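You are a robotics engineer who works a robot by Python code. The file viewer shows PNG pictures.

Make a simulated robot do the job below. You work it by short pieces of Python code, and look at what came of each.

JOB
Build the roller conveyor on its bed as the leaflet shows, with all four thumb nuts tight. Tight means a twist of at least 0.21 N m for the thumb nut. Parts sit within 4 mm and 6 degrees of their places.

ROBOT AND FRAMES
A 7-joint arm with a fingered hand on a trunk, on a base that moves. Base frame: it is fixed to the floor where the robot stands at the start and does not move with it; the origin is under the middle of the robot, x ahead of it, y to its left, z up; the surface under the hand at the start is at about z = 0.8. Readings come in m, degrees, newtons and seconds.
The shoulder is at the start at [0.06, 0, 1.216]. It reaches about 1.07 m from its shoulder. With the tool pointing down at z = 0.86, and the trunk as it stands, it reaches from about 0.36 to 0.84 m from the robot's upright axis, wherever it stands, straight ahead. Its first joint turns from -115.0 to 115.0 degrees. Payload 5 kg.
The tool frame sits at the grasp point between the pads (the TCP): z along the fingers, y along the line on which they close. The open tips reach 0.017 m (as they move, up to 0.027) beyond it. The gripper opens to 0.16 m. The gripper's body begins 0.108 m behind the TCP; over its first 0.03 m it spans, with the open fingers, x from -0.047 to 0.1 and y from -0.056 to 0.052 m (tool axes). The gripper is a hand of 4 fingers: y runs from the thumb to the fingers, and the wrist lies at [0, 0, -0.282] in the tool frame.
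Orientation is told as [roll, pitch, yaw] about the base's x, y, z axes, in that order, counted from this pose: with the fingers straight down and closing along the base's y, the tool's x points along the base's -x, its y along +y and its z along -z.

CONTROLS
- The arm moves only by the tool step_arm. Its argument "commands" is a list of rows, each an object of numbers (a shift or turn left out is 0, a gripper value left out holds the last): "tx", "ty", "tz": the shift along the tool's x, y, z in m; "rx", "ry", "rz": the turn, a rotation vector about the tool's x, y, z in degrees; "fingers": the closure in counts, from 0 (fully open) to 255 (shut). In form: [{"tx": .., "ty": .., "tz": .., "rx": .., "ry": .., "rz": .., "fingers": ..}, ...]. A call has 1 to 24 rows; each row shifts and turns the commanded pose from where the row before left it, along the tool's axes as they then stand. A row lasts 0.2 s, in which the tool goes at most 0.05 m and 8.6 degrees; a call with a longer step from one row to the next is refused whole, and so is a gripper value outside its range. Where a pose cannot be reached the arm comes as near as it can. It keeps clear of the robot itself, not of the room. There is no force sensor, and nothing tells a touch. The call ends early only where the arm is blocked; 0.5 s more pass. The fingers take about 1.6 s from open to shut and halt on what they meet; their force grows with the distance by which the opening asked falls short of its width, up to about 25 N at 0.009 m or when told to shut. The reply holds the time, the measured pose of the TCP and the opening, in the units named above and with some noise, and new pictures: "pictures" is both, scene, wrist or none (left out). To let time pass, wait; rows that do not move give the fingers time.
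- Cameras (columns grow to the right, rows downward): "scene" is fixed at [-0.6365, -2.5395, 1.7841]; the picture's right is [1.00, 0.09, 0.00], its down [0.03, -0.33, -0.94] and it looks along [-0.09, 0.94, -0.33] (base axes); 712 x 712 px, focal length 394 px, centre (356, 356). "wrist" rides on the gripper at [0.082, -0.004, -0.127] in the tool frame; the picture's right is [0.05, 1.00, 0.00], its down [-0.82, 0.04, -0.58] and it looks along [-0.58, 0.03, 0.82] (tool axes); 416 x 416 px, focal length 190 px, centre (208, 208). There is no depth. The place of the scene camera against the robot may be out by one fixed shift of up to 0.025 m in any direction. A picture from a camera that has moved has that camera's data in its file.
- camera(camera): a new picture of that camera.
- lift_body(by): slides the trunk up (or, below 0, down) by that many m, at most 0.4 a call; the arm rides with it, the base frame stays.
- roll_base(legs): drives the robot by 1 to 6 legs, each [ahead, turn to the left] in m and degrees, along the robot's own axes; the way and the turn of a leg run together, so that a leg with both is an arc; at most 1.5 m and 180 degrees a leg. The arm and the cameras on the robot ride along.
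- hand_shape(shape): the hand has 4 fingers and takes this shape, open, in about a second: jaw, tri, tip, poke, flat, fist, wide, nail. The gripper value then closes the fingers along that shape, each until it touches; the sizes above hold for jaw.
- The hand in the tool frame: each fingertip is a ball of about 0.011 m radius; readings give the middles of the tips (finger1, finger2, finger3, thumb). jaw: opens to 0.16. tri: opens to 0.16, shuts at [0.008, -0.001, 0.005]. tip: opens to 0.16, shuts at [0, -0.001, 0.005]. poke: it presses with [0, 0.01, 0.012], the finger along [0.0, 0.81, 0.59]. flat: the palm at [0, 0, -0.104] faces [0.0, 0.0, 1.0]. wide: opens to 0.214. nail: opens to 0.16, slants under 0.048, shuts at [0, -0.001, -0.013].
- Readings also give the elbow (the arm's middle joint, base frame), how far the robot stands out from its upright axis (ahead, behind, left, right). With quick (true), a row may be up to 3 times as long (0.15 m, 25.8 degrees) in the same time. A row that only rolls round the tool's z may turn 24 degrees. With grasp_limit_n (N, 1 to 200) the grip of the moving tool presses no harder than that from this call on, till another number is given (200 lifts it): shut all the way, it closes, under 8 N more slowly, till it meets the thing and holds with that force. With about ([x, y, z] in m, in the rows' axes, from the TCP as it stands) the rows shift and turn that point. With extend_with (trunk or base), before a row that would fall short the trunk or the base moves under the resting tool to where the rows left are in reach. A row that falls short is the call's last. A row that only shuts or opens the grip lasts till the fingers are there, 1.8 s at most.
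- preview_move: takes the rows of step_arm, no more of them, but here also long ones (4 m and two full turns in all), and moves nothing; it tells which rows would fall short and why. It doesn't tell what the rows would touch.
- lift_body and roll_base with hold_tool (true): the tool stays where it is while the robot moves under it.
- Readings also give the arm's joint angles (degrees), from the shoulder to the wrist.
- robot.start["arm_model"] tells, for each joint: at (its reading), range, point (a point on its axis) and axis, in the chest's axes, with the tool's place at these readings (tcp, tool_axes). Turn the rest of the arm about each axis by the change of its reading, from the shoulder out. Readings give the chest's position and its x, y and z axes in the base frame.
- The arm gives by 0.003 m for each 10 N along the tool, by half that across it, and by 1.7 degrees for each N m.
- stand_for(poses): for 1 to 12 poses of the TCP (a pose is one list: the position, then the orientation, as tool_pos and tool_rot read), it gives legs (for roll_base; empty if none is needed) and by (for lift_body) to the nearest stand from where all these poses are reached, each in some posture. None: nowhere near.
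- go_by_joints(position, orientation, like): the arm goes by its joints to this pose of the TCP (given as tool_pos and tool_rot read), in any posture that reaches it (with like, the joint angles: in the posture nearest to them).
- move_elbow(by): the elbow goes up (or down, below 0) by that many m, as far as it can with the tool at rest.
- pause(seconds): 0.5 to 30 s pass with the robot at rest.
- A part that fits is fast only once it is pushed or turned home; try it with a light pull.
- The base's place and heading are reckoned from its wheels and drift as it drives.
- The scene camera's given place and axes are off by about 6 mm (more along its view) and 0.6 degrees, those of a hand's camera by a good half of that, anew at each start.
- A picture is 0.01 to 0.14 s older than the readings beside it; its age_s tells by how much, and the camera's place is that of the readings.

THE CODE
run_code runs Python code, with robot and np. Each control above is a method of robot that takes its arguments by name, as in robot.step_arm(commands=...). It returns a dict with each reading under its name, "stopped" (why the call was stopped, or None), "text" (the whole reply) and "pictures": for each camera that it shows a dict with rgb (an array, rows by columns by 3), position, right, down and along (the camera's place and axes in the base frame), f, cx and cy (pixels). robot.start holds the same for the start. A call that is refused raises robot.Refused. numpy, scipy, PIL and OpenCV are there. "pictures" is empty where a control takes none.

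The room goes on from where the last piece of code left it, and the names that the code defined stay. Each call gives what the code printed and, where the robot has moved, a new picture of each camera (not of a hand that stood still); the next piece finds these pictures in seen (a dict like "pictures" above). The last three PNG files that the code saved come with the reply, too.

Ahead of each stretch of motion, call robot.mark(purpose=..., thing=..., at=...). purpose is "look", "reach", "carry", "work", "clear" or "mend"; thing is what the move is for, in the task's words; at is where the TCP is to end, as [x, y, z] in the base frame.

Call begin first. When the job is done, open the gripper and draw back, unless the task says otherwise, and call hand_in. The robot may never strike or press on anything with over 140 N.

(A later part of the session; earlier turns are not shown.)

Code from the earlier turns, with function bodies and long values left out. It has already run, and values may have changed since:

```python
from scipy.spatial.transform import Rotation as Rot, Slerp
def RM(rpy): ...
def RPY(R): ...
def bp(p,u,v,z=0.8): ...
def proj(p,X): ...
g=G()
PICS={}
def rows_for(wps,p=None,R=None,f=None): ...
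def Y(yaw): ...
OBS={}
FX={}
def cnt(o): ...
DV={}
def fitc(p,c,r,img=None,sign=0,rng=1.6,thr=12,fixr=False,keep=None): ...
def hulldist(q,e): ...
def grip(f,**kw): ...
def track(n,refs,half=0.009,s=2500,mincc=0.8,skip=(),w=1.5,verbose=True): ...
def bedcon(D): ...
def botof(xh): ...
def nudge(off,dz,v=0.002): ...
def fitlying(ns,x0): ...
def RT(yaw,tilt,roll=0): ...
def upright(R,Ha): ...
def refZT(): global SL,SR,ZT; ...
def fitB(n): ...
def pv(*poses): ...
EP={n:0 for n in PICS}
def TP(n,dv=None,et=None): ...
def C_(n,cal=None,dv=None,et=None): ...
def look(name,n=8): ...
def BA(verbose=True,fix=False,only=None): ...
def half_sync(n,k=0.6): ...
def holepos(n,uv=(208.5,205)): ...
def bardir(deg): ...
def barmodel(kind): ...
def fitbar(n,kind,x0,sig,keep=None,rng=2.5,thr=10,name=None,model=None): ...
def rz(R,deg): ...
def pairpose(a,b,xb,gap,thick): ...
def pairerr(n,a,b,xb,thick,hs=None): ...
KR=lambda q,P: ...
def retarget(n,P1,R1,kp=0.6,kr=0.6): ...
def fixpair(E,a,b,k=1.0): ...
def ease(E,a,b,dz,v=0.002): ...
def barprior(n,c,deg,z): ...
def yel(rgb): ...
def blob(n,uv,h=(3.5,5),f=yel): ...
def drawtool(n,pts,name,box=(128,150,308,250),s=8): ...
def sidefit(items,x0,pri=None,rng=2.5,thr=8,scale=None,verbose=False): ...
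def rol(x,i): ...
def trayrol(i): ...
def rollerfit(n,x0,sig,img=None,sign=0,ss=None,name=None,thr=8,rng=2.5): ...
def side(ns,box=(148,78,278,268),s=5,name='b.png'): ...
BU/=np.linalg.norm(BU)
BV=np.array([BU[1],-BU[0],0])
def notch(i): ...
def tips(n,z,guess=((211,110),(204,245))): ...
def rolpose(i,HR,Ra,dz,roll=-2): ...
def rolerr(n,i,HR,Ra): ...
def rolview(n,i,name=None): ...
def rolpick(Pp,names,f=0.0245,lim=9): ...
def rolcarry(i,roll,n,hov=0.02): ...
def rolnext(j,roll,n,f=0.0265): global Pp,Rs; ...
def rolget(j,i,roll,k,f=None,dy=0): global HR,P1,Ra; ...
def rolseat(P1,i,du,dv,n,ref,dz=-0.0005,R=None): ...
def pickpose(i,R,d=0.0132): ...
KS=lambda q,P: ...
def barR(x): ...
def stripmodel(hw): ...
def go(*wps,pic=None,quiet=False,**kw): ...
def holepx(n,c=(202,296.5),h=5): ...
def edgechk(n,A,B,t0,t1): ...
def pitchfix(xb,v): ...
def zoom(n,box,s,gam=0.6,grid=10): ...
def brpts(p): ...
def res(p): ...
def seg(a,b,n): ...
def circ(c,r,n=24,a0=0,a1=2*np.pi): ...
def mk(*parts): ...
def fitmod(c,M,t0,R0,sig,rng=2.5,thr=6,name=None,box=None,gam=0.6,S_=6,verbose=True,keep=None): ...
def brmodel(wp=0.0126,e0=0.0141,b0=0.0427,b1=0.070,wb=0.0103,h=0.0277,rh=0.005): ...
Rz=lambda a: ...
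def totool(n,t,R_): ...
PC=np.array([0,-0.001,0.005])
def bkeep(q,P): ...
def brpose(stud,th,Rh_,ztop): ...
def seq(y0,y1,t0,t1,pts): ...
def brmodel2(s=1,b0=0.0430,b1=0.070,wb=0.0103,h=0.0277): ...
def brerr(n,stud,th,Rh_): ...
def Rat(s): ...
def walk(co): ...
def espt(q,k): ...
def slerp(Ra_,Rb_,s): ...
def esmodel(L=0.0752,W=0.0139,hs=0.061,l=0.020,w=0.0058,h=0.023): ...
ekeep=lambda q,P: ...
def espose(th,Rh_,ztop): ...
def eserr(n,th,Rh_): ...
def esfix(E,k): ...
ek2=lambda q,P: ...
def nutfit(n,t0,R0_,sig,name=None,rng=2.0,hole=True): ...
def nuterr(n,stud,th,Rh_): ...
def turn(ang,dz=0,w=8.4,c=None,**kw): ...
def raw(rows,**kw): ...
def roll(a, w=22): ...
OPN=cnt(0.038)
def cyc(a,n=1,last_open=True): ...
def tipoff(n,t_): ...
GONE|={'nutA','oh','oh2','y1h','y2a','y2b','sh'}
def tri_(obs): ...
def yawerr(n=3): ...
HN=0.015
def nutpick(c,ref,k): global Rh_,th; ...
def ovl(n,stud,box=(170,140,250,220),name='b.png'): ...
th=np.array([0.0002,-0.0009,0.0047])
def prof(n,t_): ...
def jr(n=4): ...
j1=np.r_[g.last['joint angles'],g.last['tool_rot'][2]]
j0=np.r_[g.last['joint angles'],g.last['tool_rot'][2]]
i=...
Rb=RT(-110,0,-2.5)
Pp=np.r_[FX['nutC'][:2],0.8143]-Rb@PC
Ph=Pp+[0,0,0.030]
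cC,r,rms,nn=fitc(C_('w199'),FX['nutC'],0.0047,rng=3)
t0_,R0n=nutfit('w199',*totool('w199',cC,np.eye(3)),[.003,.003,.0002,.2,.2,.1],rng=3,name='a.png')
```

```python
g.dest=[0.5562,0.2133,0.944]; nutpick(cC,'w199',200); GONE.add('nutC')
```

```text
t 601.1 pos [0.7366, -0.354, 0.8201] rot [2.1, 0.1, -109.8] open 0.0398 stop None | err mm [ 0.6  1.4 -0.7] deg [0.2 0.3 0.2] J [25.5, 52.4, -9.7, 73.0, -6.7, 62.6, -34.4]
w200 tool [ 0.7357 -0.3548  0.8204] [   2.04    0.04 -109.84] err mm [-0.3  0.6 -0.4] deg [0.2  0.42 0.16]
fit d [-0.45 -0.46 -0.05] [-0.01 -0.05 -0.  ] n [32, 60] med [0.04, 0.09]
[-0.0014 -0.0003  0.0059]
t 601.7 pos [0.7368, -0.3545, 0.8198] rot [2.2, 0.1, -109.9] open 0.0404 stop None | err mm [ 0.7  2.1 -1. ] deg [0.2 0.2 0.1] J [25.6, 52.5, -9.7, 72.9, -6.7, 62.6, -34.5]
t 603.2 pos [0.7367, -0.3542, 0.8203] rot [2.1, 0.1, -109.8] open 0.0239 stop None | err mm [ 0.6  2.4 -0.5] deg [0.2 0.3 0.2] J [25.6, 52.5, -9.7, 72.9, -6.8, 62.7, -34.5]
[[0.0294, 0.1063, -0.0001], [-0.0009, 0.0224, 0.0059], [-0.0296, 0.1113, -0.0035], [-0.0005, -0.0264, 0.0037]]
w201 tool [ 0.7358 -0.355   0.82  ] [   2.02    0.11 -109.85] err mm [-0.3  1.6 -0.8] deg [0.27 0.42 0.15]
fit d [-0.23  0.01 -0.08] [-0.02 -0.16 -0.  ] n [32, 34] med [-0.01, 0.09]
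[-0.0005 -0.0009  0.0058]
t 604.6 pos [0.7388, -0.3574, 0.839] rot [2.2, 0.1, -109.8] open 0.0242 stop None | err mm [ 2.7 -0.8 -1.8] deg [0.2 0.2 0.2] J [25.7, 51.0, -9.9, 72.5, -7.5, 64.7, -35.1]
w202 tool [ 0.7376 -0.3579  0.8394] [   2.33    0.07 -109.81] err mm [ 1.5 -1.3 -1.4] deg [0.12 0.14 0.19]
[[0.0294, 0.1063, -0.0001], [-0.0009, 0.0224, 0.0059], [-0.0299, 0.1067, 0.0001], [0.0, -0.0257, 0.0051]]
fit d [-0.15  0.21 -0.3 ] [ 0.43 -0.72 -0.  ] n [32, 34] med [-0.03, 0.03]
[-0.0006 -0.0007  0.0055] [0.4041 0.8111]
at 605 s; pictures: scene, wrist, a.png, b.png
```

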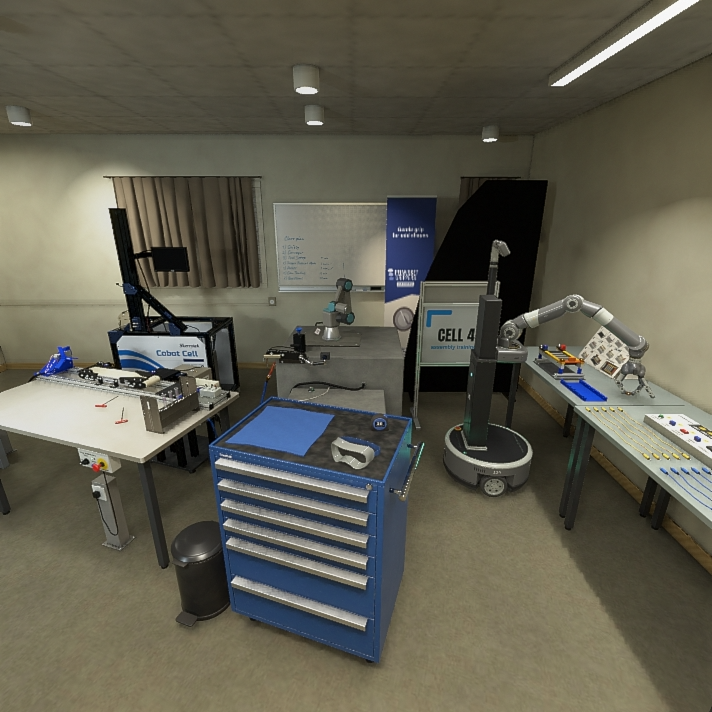

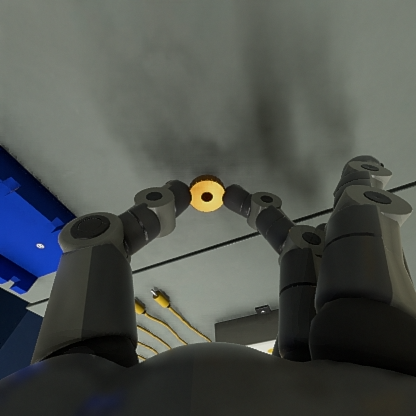

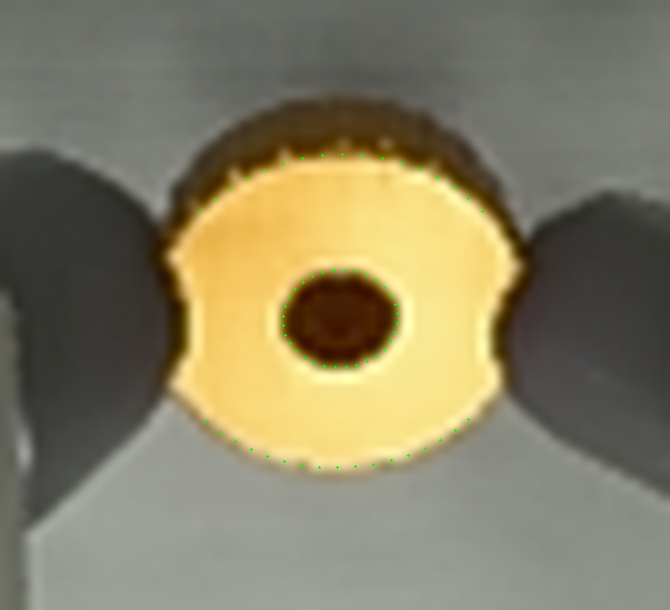

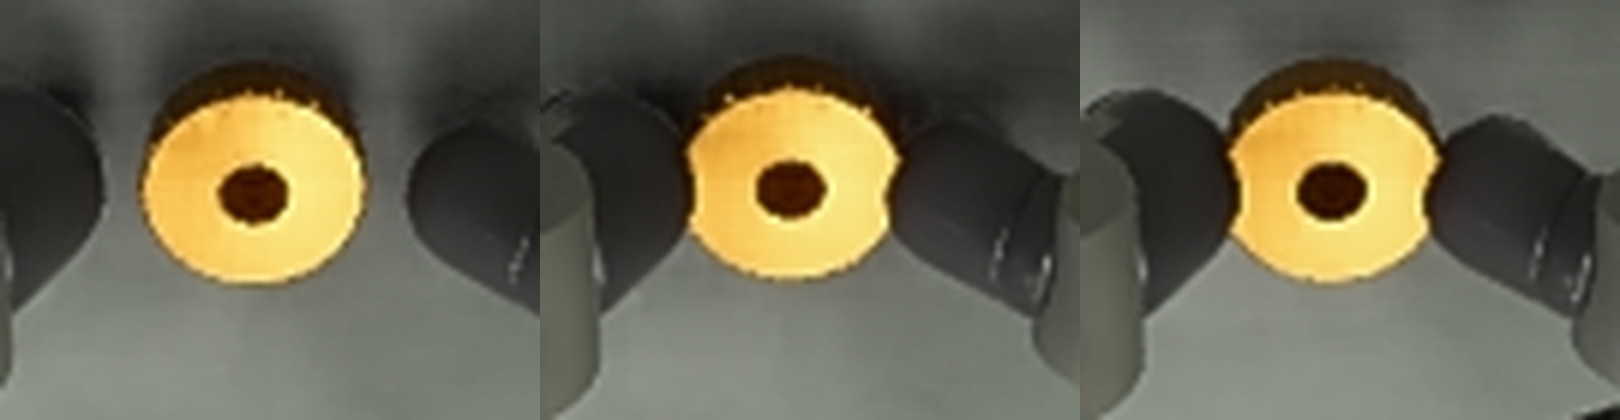

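```python
Rh_=Rb.T.copy()
Rn=RT(-30,0,-2.5)
Ph=np.r_[FX['stFL'][:2],0.938+HN+0.014]-Rn@th
print(Ph)
go(dict(p=g.p+[-0.008,0.012,0.03],v=0.02),dict(p=[0.65,-0.19,0.975],R=slerp(g.R,Rn,0.3),v=0.045),dict(p=[0.62,-0.08,0.995],R=slerp(g.R,Rn,0.5),v=0.045),dict(p=Ph+[0.008,-0.04,0.018],R=Rn,v=0.045),dict(p=Ph,v=0.016),dict(n=1))
look('w203')
refs=[n for n in PICS if n[0]=='w' and n[1:].isdigit() and n!='w203' and EP.get(n)==g.ep and any(n in OBS[k] for k in('scFL','scNL'))][::-1]
track('w203',refs)
t2,R2=nutfit('w203',th,Rh_,[.001,.002,.0003,1,1,.1],rng=3,name='a.png'); print(t2); nuterr('w203','stFL',th,Rh_)
ovl('w203','stFL')
```

```text
[0.5558 0.214  0.9726]
t 609.0 pos [0.556, 0.2132, 0.9723] rot [2.6, 0.2, -30.0] open 0.0243 stop None | err mm [ 0.2 -0.8 -0.3] deg [ 0.2  0.1 -0. ] J [-10.1, 11.1, 18.5, 116.6, -18.5, 59.4, -46.1]
w203 tool [0.5553 0.2128 0.9727] [  2.64   0.12 -30.  ] err mm [-0.5 -1.2  0.1] deg [0.18 0.03 0.  ]
locate w203 dv [-0.53 -0.58 -0.14 -0.04  0.04  0.  ] {'bedFL': [-0.2, -0.0]}
fit d [-0.17  0.02 -0.03] [ 0.05 -0.03 -0.  ] n [32, 28] med [0.07, 0.01]
[-0.0008 -0.0006  0.0055]
stud-hole mm [  1.08   1.72 -13.77] nut top [0.5551 0.2116 0.967 ] tilt [ 0.07 -0.14]
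at 609 s; pictures: scene, wrist, a.png, b.png
```

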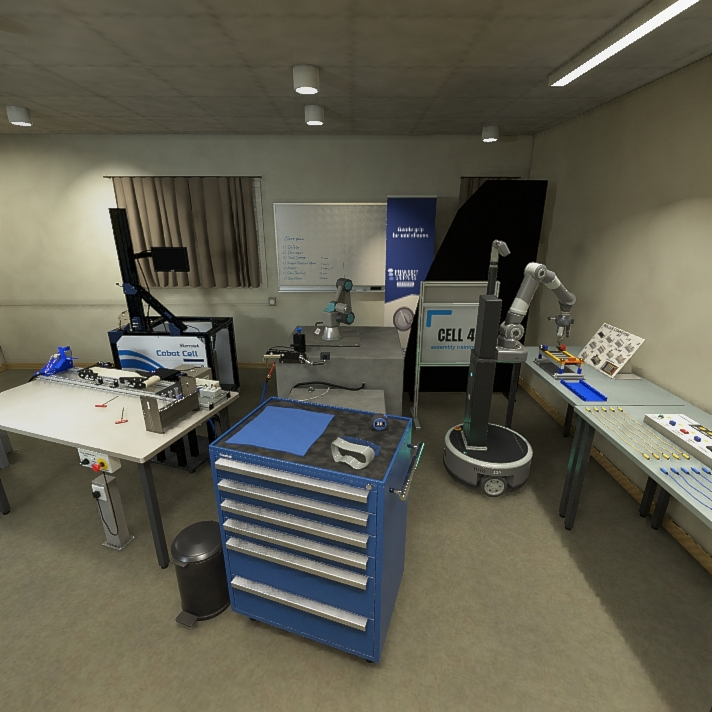

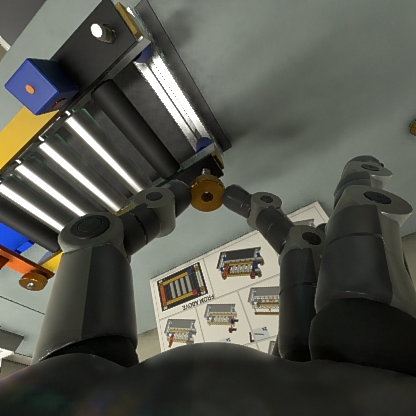

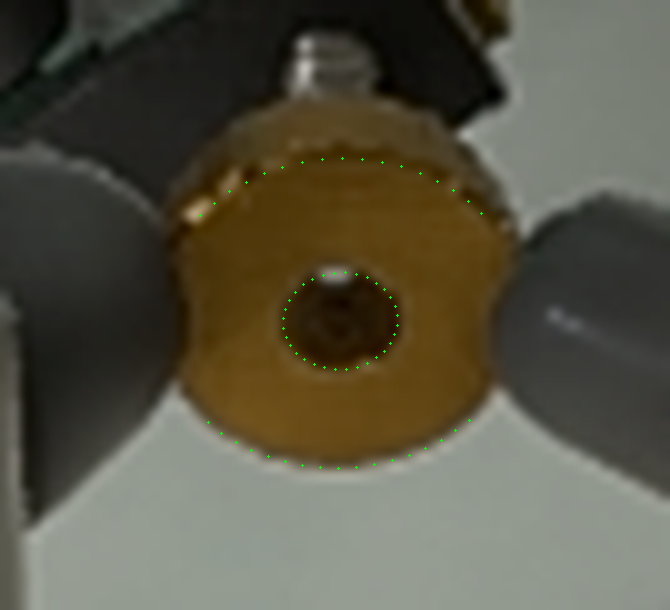

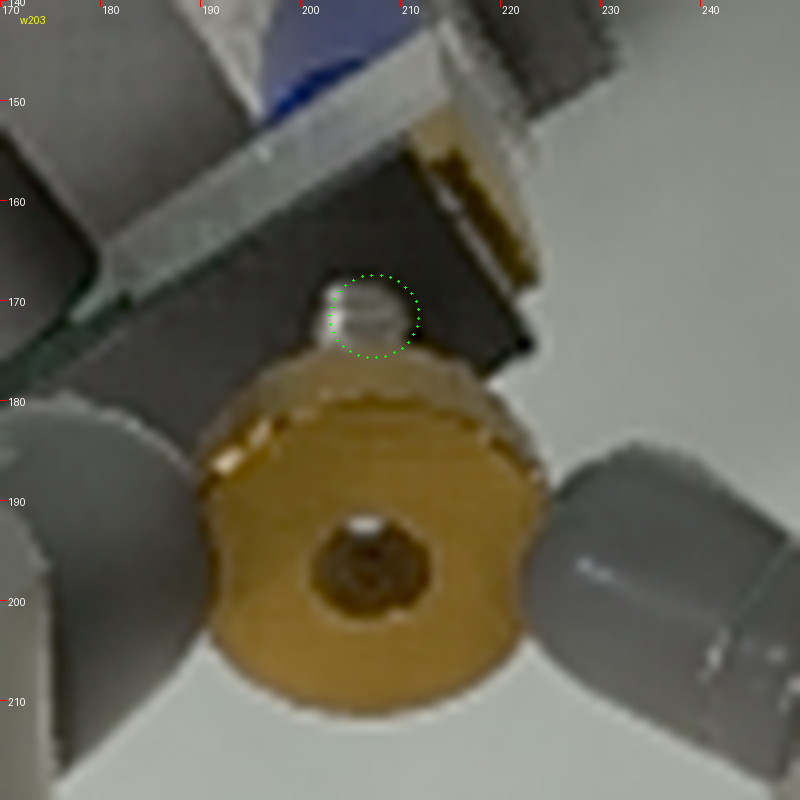

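```python
DV.pop('w203',None); nuterr('w203','stFL',th,Rh_)
go(dict(p=g.p+[0.0006,0.001,-0.0118],v=0.005),dict(n=1))
look('w204')
t2,R2=nutfit('w204',th,Rh_,[.001,.002,.0003,1,1,.1],rng=3,name='a.png'); print(t2); e=nuterr('w204','stFL',th,Rh_)
ovl('w204','stFL')
X=bp(C_('w203'),223.7,174.5,0.9185); print(proj(C_('w204'),X))
```

```text
stud-hole mm [  0.53   1.13 -13.91] nut top [0.5557 0.2121 0.9671] tilt [ 0.03 -0.18]
t 609.8 pos [0.5565, 0.215, 0.9591] rot [2.6, 0.2, -30.0] open 0.0243 stop None | err mm [ 0.1 -0.  -1.7] deg [ 0.2  0.1 -0. ] J [-10.3, 12.3, 18.5, 117.3, -18.3, 57.2, -45.1]
w204 tool [0.5555 0.2141 0.9592] [  2.61   0.2  -29.94] err mm [-0.9 -0.9 -1.6] deg [0.19 0.12 0.06]
fit d [-0.2   0.06 -0.02] [0.08 0.14 0.  ] n [32, 29] med [0.07, 0.0]
[-0.0008 -0.0006  0.0055]
stud-hole mm [ 0.34 -0.15 -0.42] nut top [0.5559 0.2134 0.9536] tilt [ 0.12 -0.19]
[223.907  181.0492]
at 610 s; pictures: scene, wrist, a.png, b.png
```

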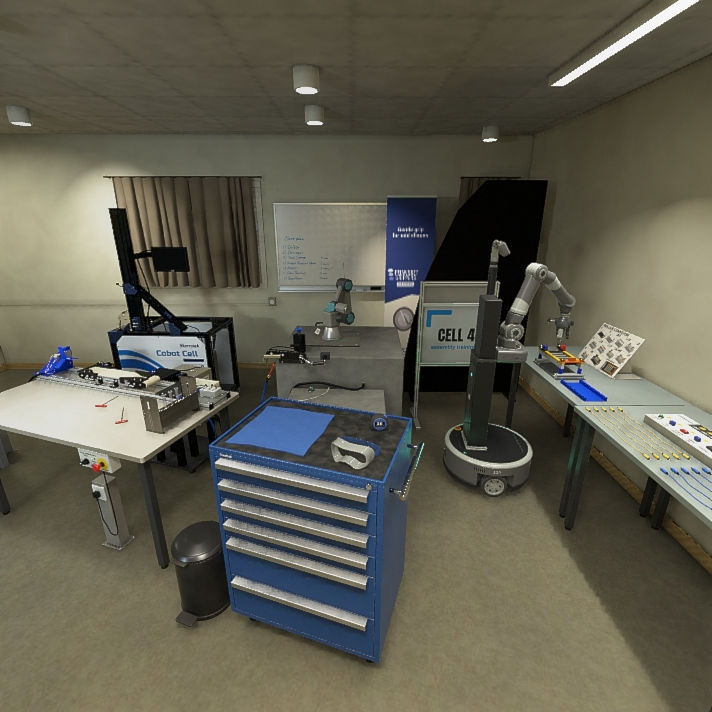

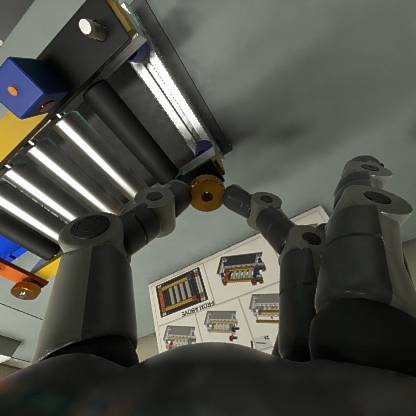

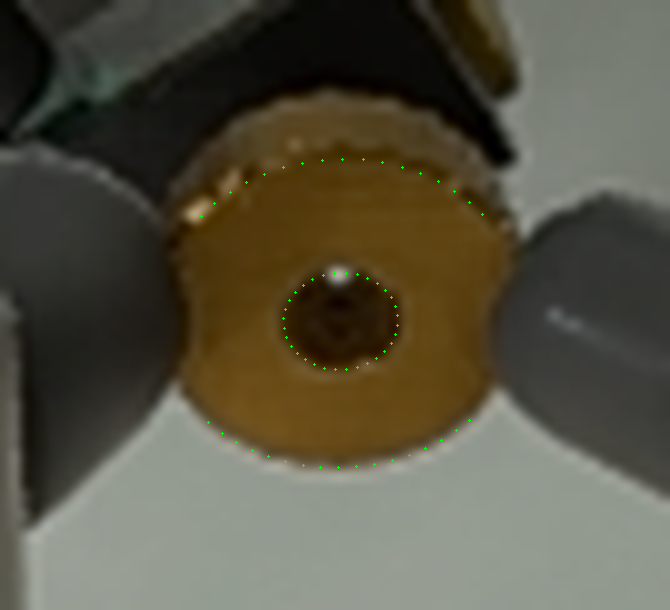

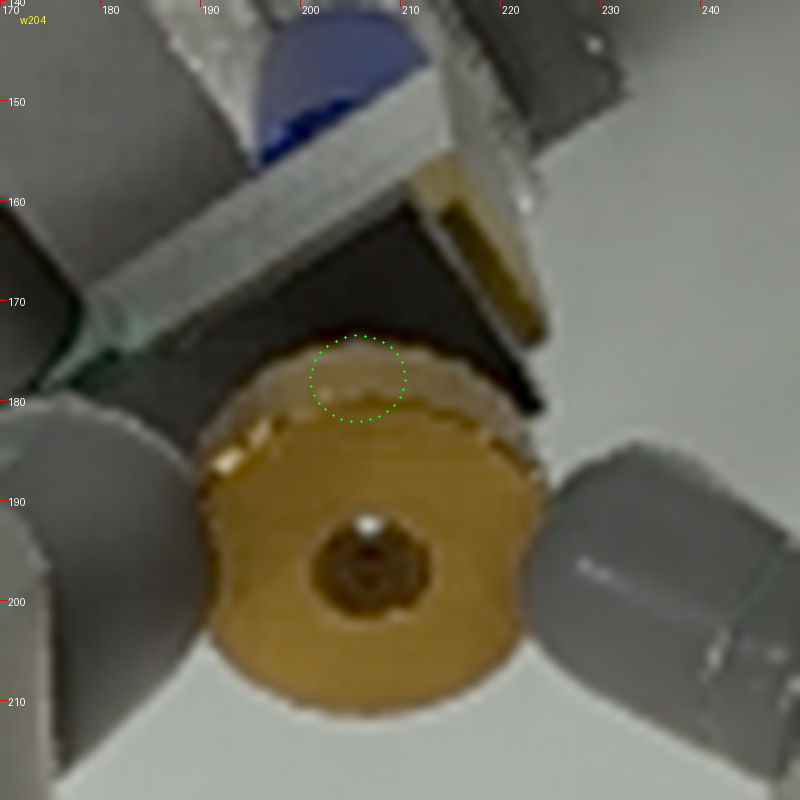

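```python
go(dict(p=g.p+[0.0004,0.0003,-0.0003]),dict(p=g.p+[0.0004,0.0003,-0.007],v=0.0015),dict(n=1))
look('w205')
t2,R2=nutfit('w205',th,Rh_,[.001,.002,.0003,2,2,.1],rng=3,name='a.png'); print(t2); e=nuterr('w205','stFL',th,Rh_)
side(['w204','w205'],(175,165,240,220),10)
```

```text
t 611.3 pos [0.5566, 0.2144, 0.9545] rot [2.6, 0.2, -30.0] open 0.0243 stop None | err mm [-0.2 -0.9  0.7] deg [ 0.2  0.1 -0. ] J [-10.3, 12.7, 18.4, 117.7, -18.2, 56.1, -44.7]
w205 tool [0.5554 0.2139 0.9537] [  2.65   0.24 -29.98] err mm [-1.4 -1.4 -0. ] deg [0.25 0.14 0.02]
fit d [-0.11  0.06 -0.06] [ 0.16 -1.93 -0.  ] n [32, 28] med [0.15, 0.05]
[-0.0008 -0.0006  0.0055]
stud-hole mm [0.5  0.05 5.04] nut top [0.5557 0.2132 0.9482] tilt [ 0.14 -0.25]
at 611 s; pictures: scene, wrist, a.png, b.png
```

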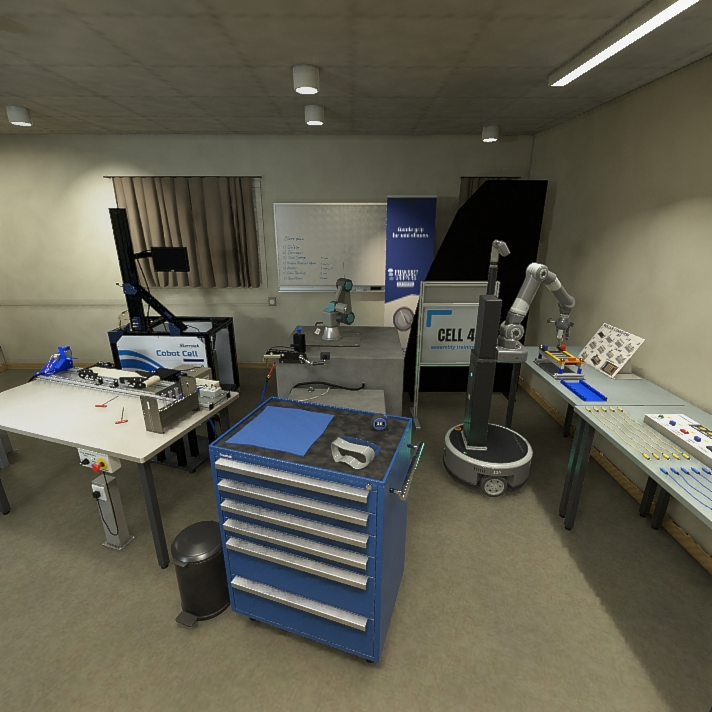

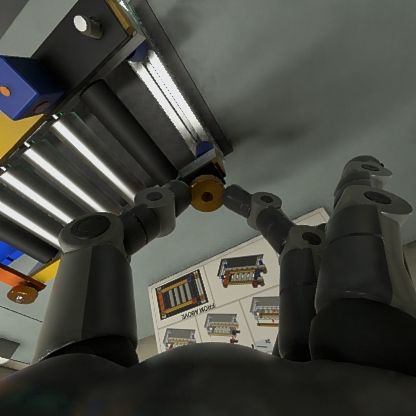

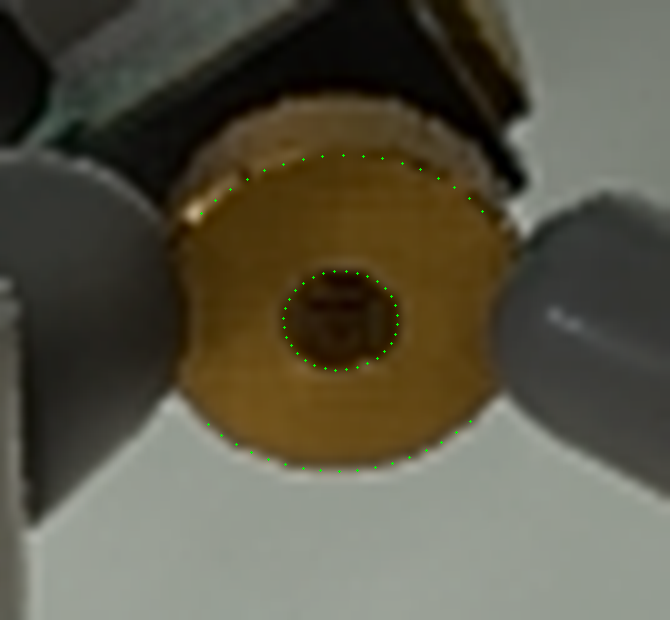

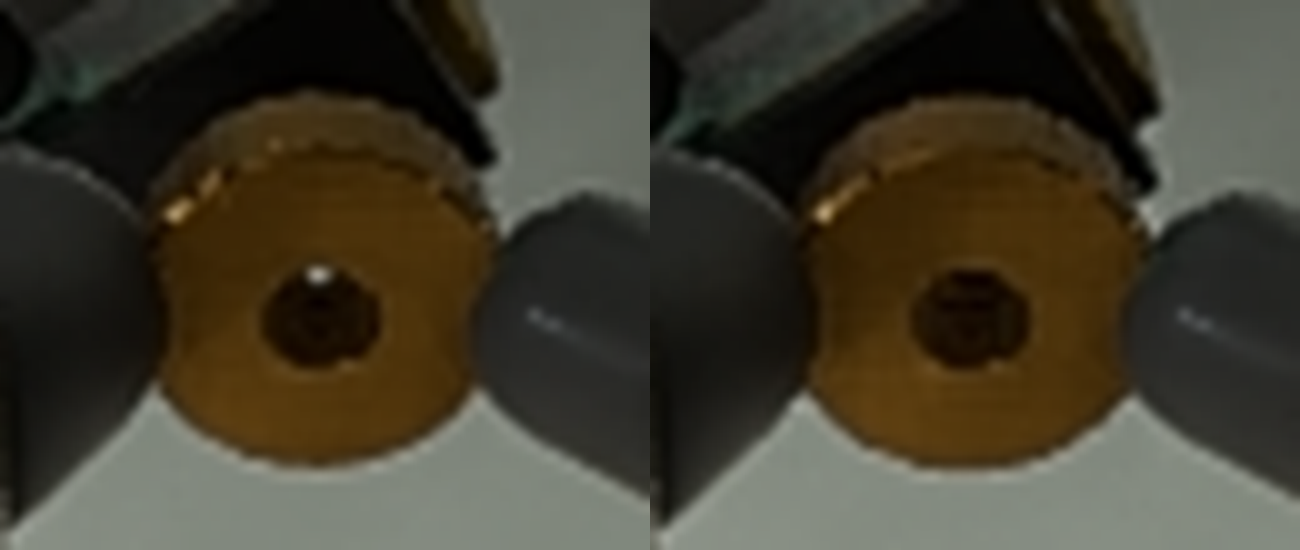

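```python
go(dict(p=g.p+[0.0004,0.0002,-0.008],v=0.0015),dict(n=1))
look('w206')
t2,R2=nutfit('w206',th,Rh_,[.001,.002,.0003,2,2,.1],rng=3,name='a.png',hole=False); print(t2); e=nuterr('w206','stFL',th,Rh_)
side(['w205','w206'],(175,165,240,220),10)
```

```text
t 612.9 pos [0.5575, 0.2158, 0.9463] rot [2.6, 0.2, -30.0] open 0.0243 stop None | err mm [0.3 0.3 0.5] deg [ 0.2  0.1 -0. ] J [-10.5, 13.6, 18.3, 118.0, -18.2, 54.8, -43.9]
w206 tool [0.5563 0.2146 0.946 ] [  2.65   0.22 -29.93] err mm [-1.  -0.9  0.2] deg [0.24 0.12 0.07]
fit d [ 0.08  0.4  -0.05] [ 1.15 -2.59 -0.  ] n [0, 32] med [None, 0.06]
[-0.0006 -0.0003  0.0055]
stud-hole mm [-0.41 -0.67 12.76] nut top [0.5566 0.2139 0.9404] tilt [ 0.12 -0.24]
at 613 s; pictures: scene, wrist, a.png, b.png
```

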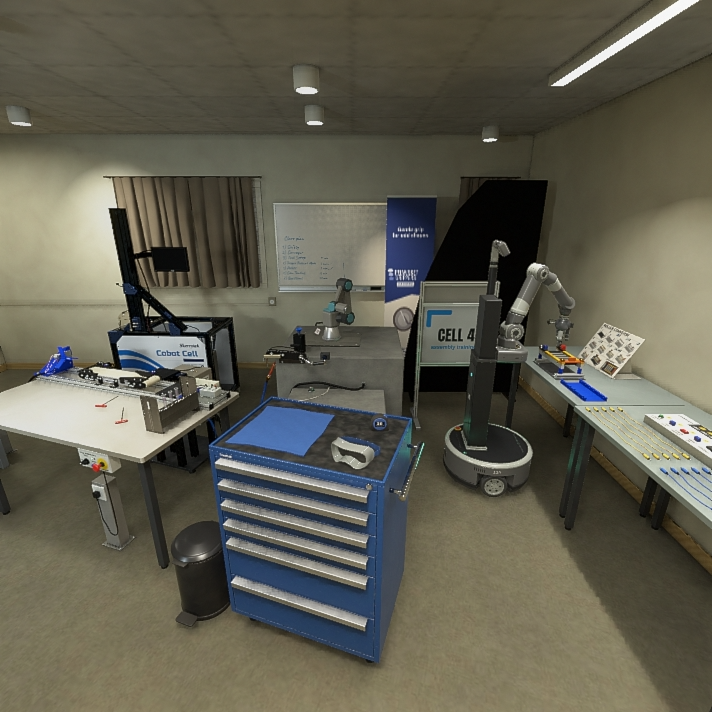

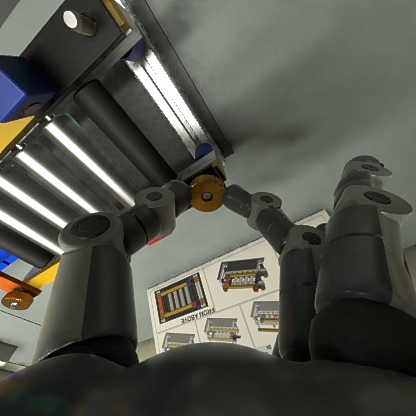

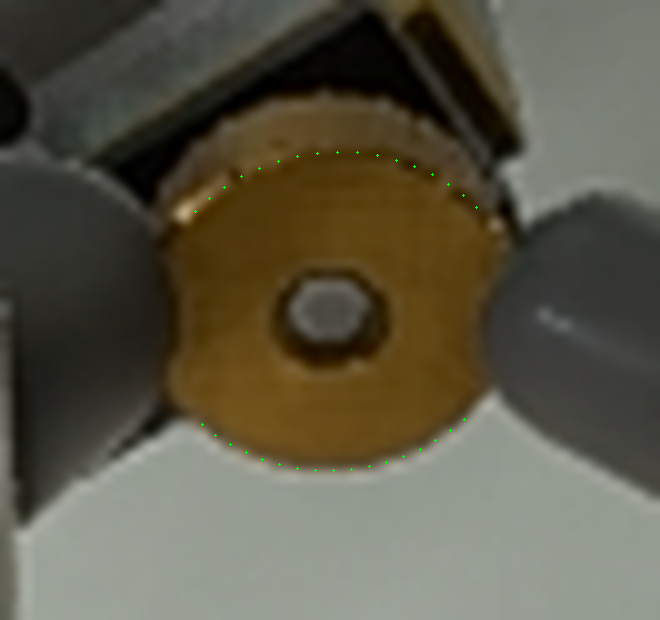

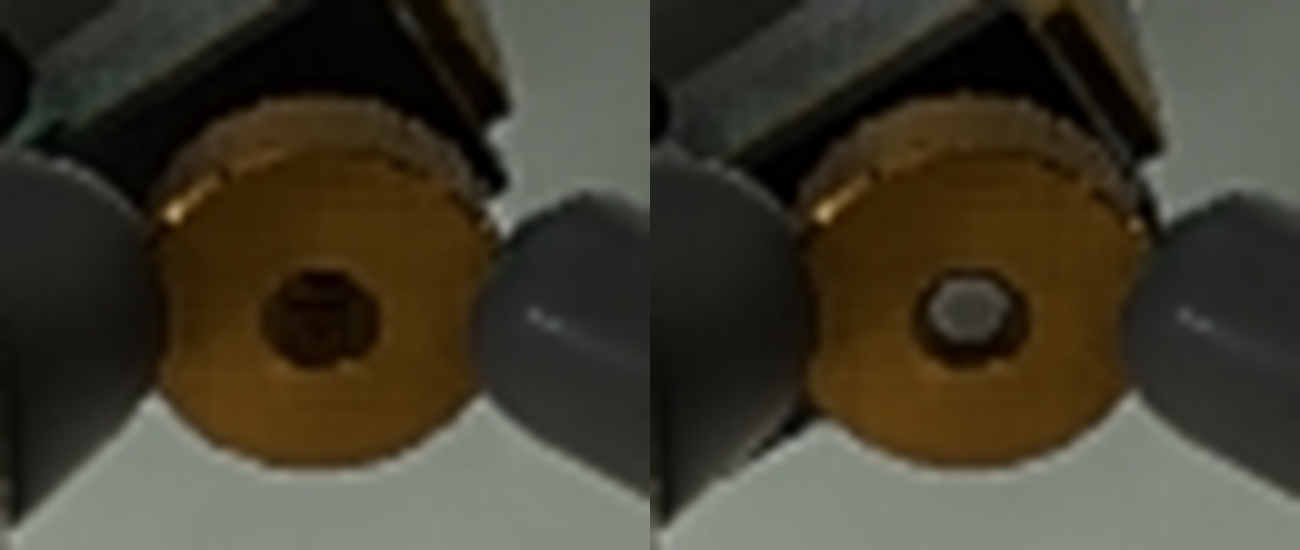

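```python
robot.mark(purpose='work',thing='thumb nut',at=[0.5562,0.2133,0.938])
go(dict(p=g.p+[0,0,-0.0012]),quiet=True) if False else None
wp=turn(-106,-0.0006)
for i,w in enumerate(wp): w['p']=w['p']+[0,0,-0.0014*min(1,(i+1)/2)]
go(*wp,dict(n=1))
grip(OPN); look('w207')
t3,R3=nutfit('w207',th,Rh_,[.002,.002,.001,1,1,.1],rng=3,hole=False,name='a.png'); print(t3,TP('w207')[0]+TP('w207')[1]@t3, tipoff('w207',t3))
```

```text
t 615.9 pos [0.556, 0.2137, 0.945] rot [2.1, 0.1, -136.0] open 0.0242 stop None | err mm [-2.3 -1.3  1.2] deg [0.4 0.2 0. ] J [-26.7, 14.0, 2.7, 116.9, -18.7, 56.8, 62.6]
t 617.4 pos [0.556, 0.214, 0.9453] rot [2.1, 0.0, -135.8] open 0.0367 stop None | err mm [-2.3 -1.   1.5] deg [0.3 0.3 0.2] J [-26.6, 14.0, 2.8, 116.8, -18.8, 56.8, 62.4]
[[0.03, 0.1185, -0.0085], [0.0006, 0.0286, 0.0072], [-0.0304, 0.1191, -0.0107], [0.0005, -0.0304, 0.004]]
w207 tool [0.5559 0.2126 0.9446] [   2.09   -0.   -135.79] err mm [-2.4 -2.4  0.9] deg [0.3  0.29 0.21]
fit d [-0.19  0.3   0.  ] [-0.15 -0.21 -0.  ] n [0, 60] med [None, -0.0]
[-0.0008 -0.0004  0.0055] [0.5552 0.2121 0.9391] (-1.39, array([0.13, 0.  ]))
at 617 s; pictures: scene, wrist, a.png
```

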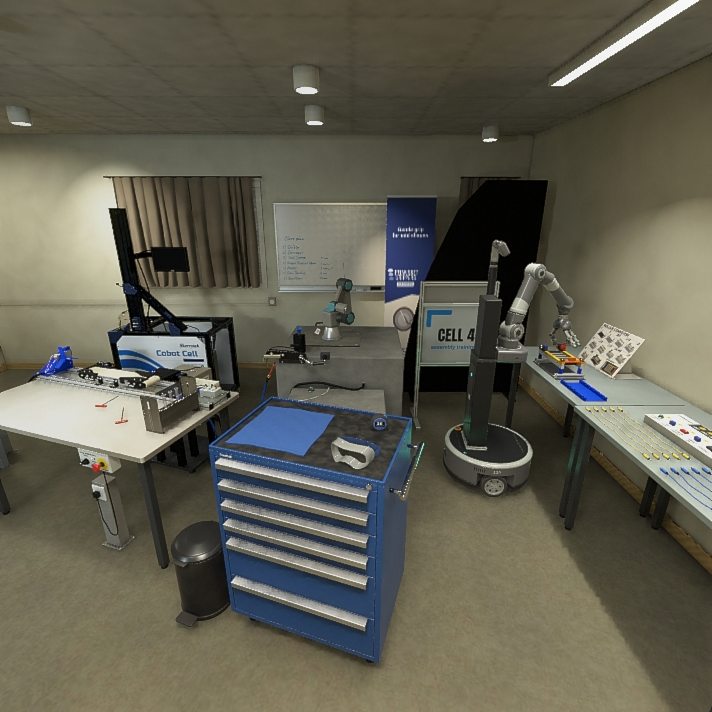

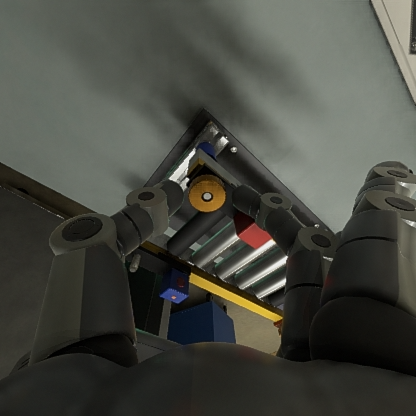

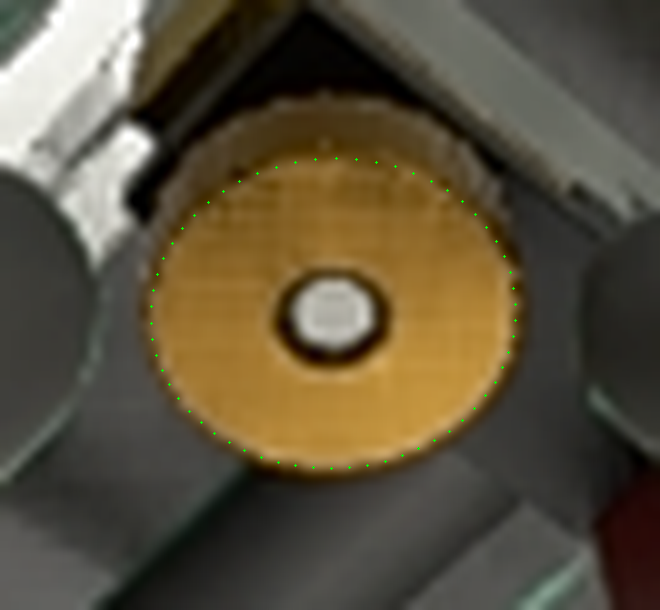

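```python
def cyc2(a,n=1):
    rows=[]
    for i in range(n): rows+=roll(-a)+[dict(fingers=255.)]+roll(a)+[dict(fingers=OPN)]
    return rows
print(prof('w207',t3))
rows,p,R,f=rows_for([dict(p=[0.5575,0.2145,0.9405],R=Y(-136))])
r2=cyc2(106,1); r2[6]['tz']=0.0006
raw(rows+r2)
raw(cyc2(106,2))
look('w208'); t_,R_=nutfit('w208',*totool('w208',np.r_[0.5555,0.2125,0.9385],np.eye(3)),[.002,.002,.002,.3,.3,.1],rng=3,hole=False,name='a.png'); print(t_,tipoff('w208',t_),prof('w208',t_),TP('w208')[0]+TP('w208')[1]@t_)
```

```text
{'tip': array([207.39, 196.32]), 'holeTop': np.float64(192.25), 'outer': np.float64(211.9), 'd_tip_holeTop': np.float64(4.07), 'd_outer_tip': np.float64(15.58), 'holeA': np.float64(78.7), 'hc_minus': np.float64(4.56)}
t 622.3 pos [0.5572, 0.2144, 0.9408] rot [-0.1, 0.1, -135.6] open 0.037 stop None | err mm [-0.3 -0.1  0.9] deg [ 0.1 -0.   0.4] J [-25.1, 14.7, 2.9, 116.6, -15.8, 56.8, 58.8]
t 631.0 pos [0.557, 0.215, 0.9414] rot [-0.5, 0.0, -135.7] open 0.0384 stop None | err mm [-0.5  0.5  1.5] deg [0.4 0.3 0.3] J [-25.4, 14.6, 2.6, 116.4, -15.6, 57.3, 58.6]
w208 tool [0.5561 0.2141 0.9419] [  -0.42   -0.02 -135.74] err mm [-1.4 -0.4  2. ] deg [0.29 0.3  0.26]
fit d [0.24 0.03 0.74] [ 0.   -0.03  0.  ] n [0, 56] med [None, -0.03]
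[-0.0013  0.0008  0.0041] (-0.38, array([-0.18,  0.  ])) {'tip': array([208.71, 198.41]), 'holeTop': np.float64(193.73), 'outer': np.float64(213.33), 'd_tip_holeTop': np.float64(4.67), 'd_outer_tip': np.float64(14.93), 'holeA': np.float64(78.4), 'hc_minus': np.float64(4.38)} [0.5557 0.2127 0.9378]
at 631 s; pictures: scene, wrist, a.png
```

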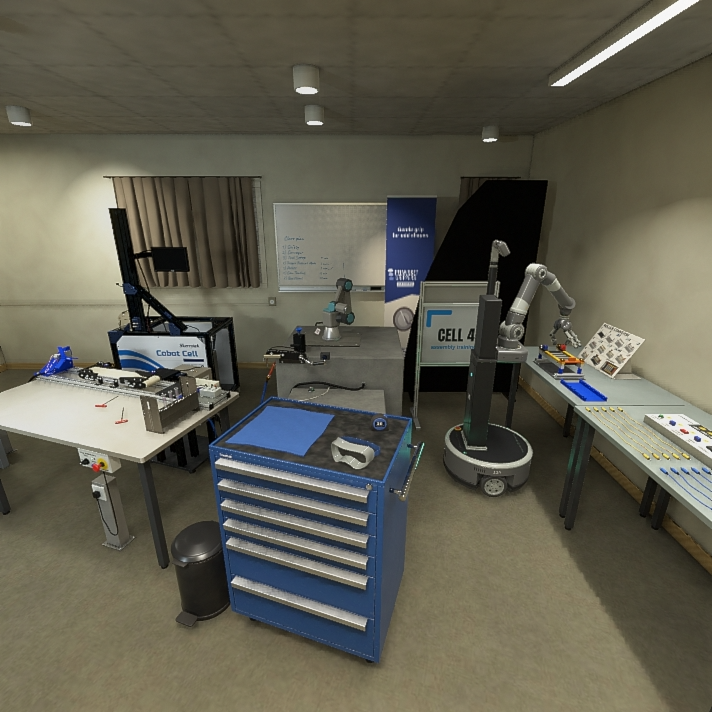

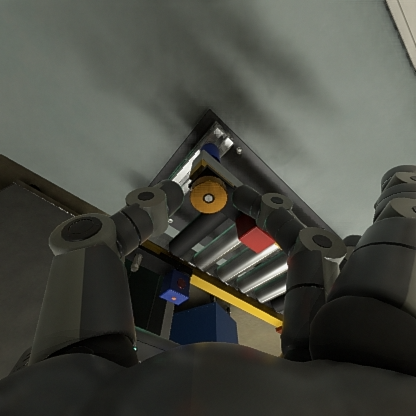

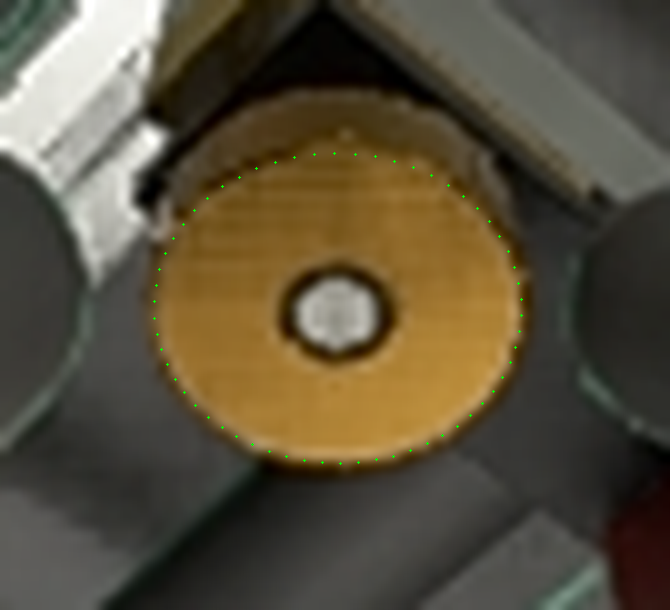

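```python
for i in range(5):
    rows=cyc2(106,2)
    if i==0: rows[0].update(tx=-0.0008,ty=0.0005,tz=0.0018)
    if i in(1,2,3) and g.last['tool_pos'][2]>0.9382: rows[0].update(tz=0.0008)
    raw(rows)
look('w209'); t_,R_=nutfit('w209',*totool('w209',np.r_[0.5557,0.2127,0.9345],np.eye(3)),[.002,.002,.002,.3,.3,.1],rng=3,hole=False,name='a.png'); print(t_,tipoff('w209',t_),prof('w209',t_),TP('w209')[0]+TP('w209')[1]@t_)
```

```text
Traceback (most recent call last):
  File "code212", line 5, in <module>
    raw(rows)
    ~~~^^^^^^
  File "code171", line 2, in raw
    r=robot.step_arm(commands=rows,**kw); g.last=r
Refused: row 1 steps farther than a row can; nothing moved
at 631 s; pictures: scene, wrist
```

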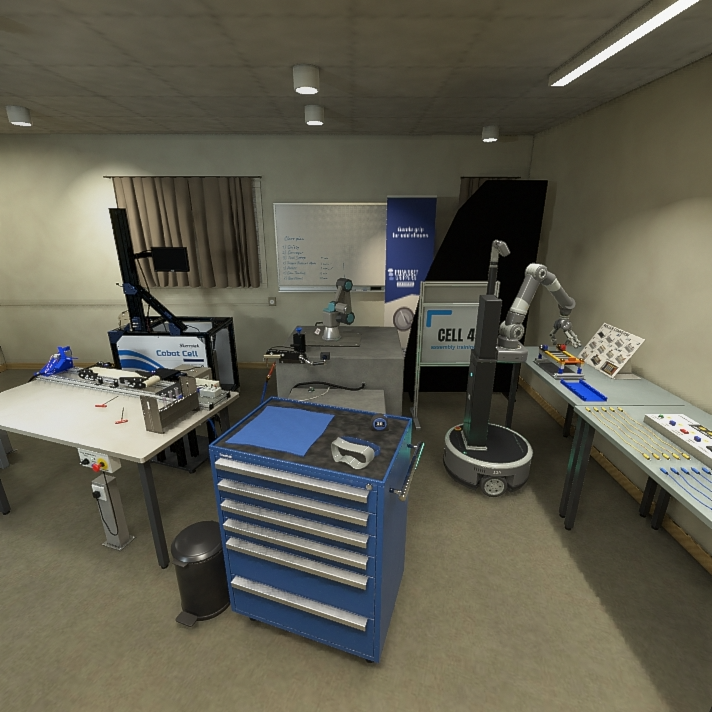

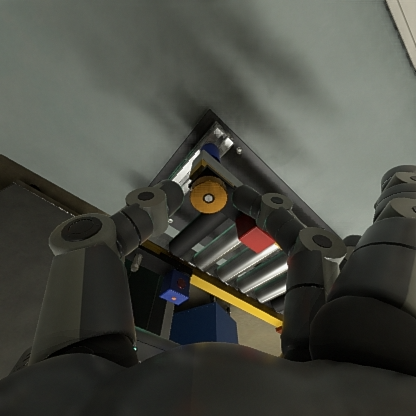

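```python
raw([dict(tx=-0.0008,ty=0.0005,tz=0.0018)]+cyc2(106,1))
for i,n in enumerate([2,2,2,2,1]):
    rows=cyc2(106,n)
    if i<4 and g.last['tool_pos'][2]>0.9382: rows[0].update(tz=0.0008)
    raw(rows)
look('w209'); t_,R_=nutfit('w209',*totool('w209',np.r_[0.5557,0.2127,0.9345],np.eye(3)),[.002,.002,.002,.3,.3,.1],rng=3,hole=False,name='a.png'); print(t_,tipoff('w209',t_),prof('w209',t_),TP('w209')[0]+TP('w209')[1]@t_)
```

```text
t 636.1 pos [0.5571, 0.2127, 0.9406] rot [-0.3, -0.2, -135.7] open 0.0377 stop None | err mm [-0.2 -0.9  2.5] deg [0.1 0.4 0.3] J [-25.6, 14.8, 2.3, 116.5, -15.7, 57.0, 58.7]
t 645.4 pos [0.5579, 0.2135, 0.9387] rot [-0.3, 0.0, -135.6] open 0.0386 stop None | err mm [ 0.6 -0.1  1.4] deg [0.2 0.2 0.4] J [-25.8, 14.8, 2.1, 116.7, -15.4, 56.6, 58.6]
t 654.3 pos [0.5562, 0.2128, 0.9376] rot [-0.1, 0.0, -135.8] open 0.0384 stop None | err mm [-1.1 -0.8  1.1] deg [0.1 0.1 0.2] J [-26.1, 14.8, 1.8, 117.0, -15.3, 56.2, 58.9]
t 663.2 pos [0.5562, 0.2142, 0.9371] rot [-0.4, -0.1, -135.5] open 0.0392 stop None | err mm [-1.1  0.6  0.6] deg [0.2 0.4 0.5] J [-26.2, 14.9, 1.7, 116.8, -15.1, 56.5, 58.3]
t 671.9 pos [0.557, 0.216, 0.9384] rot [-0.2, 0.1, -135.8] open 0.0367 stop None | err mm [-0.3  2.4  1.9] deg [0.2 0.1 0.2] J [-26.6, 15.0, 1.4, 116.7, -15.2, 56.3, 58.9]
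t 676.2 pos [0.5567, 0.2138, 0.9381] rot [-0.2, 0.0, -135.8] open 0.0376 stop None | err mm [-0.6  0.2  1.6] deg [0.1 0.1 0.2] J [-26.4, 14.8, 1.4, 116.8, -15.3, 56.6, 58.7]
w209 tool [0.5557 0.2123 0.9375] [  -0.22   -0.01 -135.78] err mm [-1.5 -1.2  1. ] deg [0.15 0.16 0.22]
fit d [-0.17 -0.49  0.72] [-0.   -0.03  0.  ] n [0, 56] med [None, -0.01]
[ 0.0001 -0.0008  0.0037] (2.56, array([-0.18, -0.  ])) {'tip': array([206.86, 199.66]), 'holeTop': np.float64(192.31), 'outer': np.float64(212.36), 'd_tip_holeTop': np.float64(7.36), 'd_outer_tip': np.float64(12.69), 'holeA': np.float64(85.6), 'hc_minus': np.float64(4.76)} [0.5552 0.2129 0.9338]
at 676 s; pictures: scene, wrist, a.png
```

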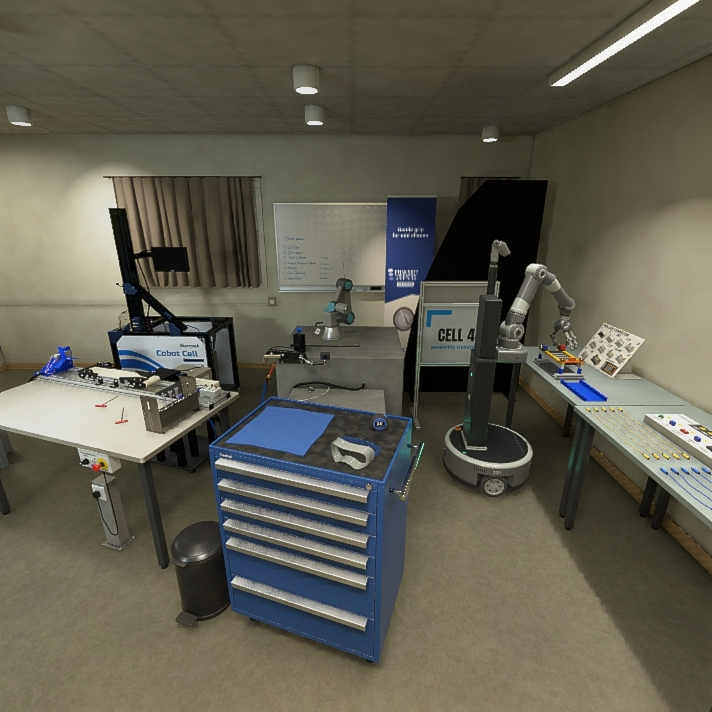

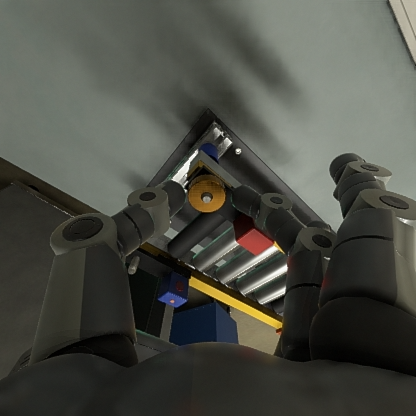

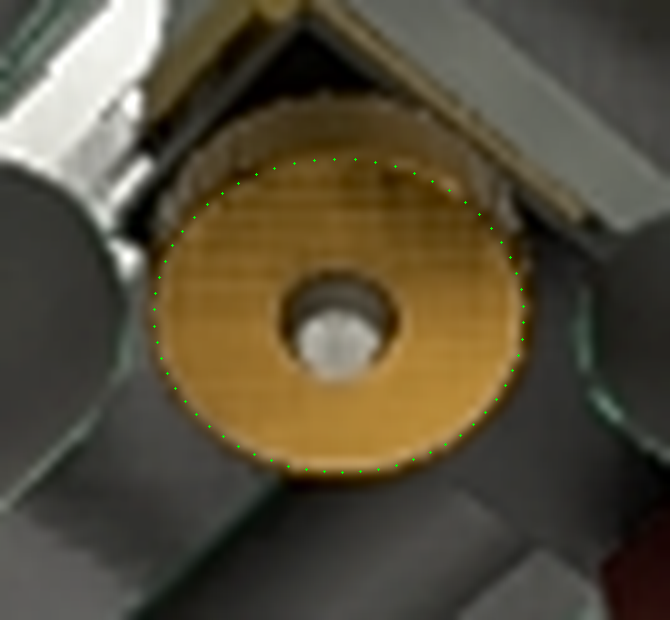

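```python
def tight(steps=4,a=22,name=None):
    L=[]
    for i in range(steps):
        raw(roll(a,6)); e=np.r_[(np.array(g.last['tool_pos'])-g.p)*1000,Rot.from_matrix(RM(g.last['tool_rot'])@g.R.T).as_rotvec(degrees=True)]; L.append(e)
        if np.hypot(*(e[:2]-E0[:2]))>5.5 or (e[5]>0.75): break
    return np.array(L)
rows=roll(-98); rows[0]['tz']=0.0013
raw(rows); E0=yawerr(0)
raw([dict(fingers=255.)],grasp_limit_n=200); yawerr(0)
L=tight(); look('w210'); print(RPY(g.R))
side(['w209','w210'],(175,165,240,225),10)
```

```text
t 677.9 pos [0.5581, 0.2124, 0.9356] rot [-0.2, 0.1, -37.6] open 0.0397 stop None | err mm [ 0.8 -1.2  0.4] deg [-0.1  0.2  0.4] J [-13.3, 15.7, 16.3, 116.7, -20.9, 56.8, -34.7]
err [  0.83  -1.18   0.4   -0.1    0.2    0.4   39.7  -34.7 ] yaws [0.4] tips [  0.2  29.5   6.5  -0.2 -32.7   3.9]
t 679.4 pos [0.5581, 0.2129, 0.9351] rot [-0.2, 0.1, -37.7] open 0.026 stop None | err mm [ 0.8 -0.7 -0.1] deg [-0.1  0.2  0.3] J [-13.3, 15.8, 16.3, 116.7, -20.9, 56.7, -34.4]
err [  0.83  -0.68  -0.1   -0.1    0.2    0.3   26.   -34.4 ] yaws [0.3] tips [  0.2  21.4   5.1  -0.6 -24.1   2.6]
t 680.6 pos [0.5555, 0.2129, 0.9343] rot [0.1, 0.2, -59.9] open 0.0255 stop None | err mm [-1.8 -0.7 -0.9] deg [0.2 0.  0.1] J [-16.2, 15.4, 12.9, 117.0, -19.2, 56.0, -13.4]
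t 681.8 pos [0.5554, 0.213, 0.9345] rot [-0.1, -0.1, -81.8] open 0.0255 stop None | err mm [-1.9 -0.6 -0.7] deg [-0.1  0.1  0.2] J [-19.3, 15.3, 9.5, 116.8, -18.2, 56.3, 7.6]
t 682.9 pos [0.5554, 0.213, 0.9345] rot [-0.1, 0.1, -103.6] open 0.0254 stop None | err mm [-1.9 -0.6 -0.7] deg [0.1 0.1 0.4] J [-22.1, 15.2, 6.2, 116.8, -16.8, 56.3, 28.0]
t 684.0 pos [0.5585, 0.2159, 0.9351] rot [-0.2, 0.3, -124.7] open 0.0253 stop None | err mm [ 1.2  2.3 -0.1] deg [ 0.4 -0.   1.3] J [-25.0, 15.1, 3.1, 116.8, -15.5, 55.8, 48.4]
w210 tool [0.5575 0.2149 0.9355] [  -0.21    0.32 -124.74] err mm [0.2 1.3 0.3] deg [ 0.38 -0.01  1.26]
[   0.    0. -126.]
at 684 s; pictures: scene, wrist, b.png
```

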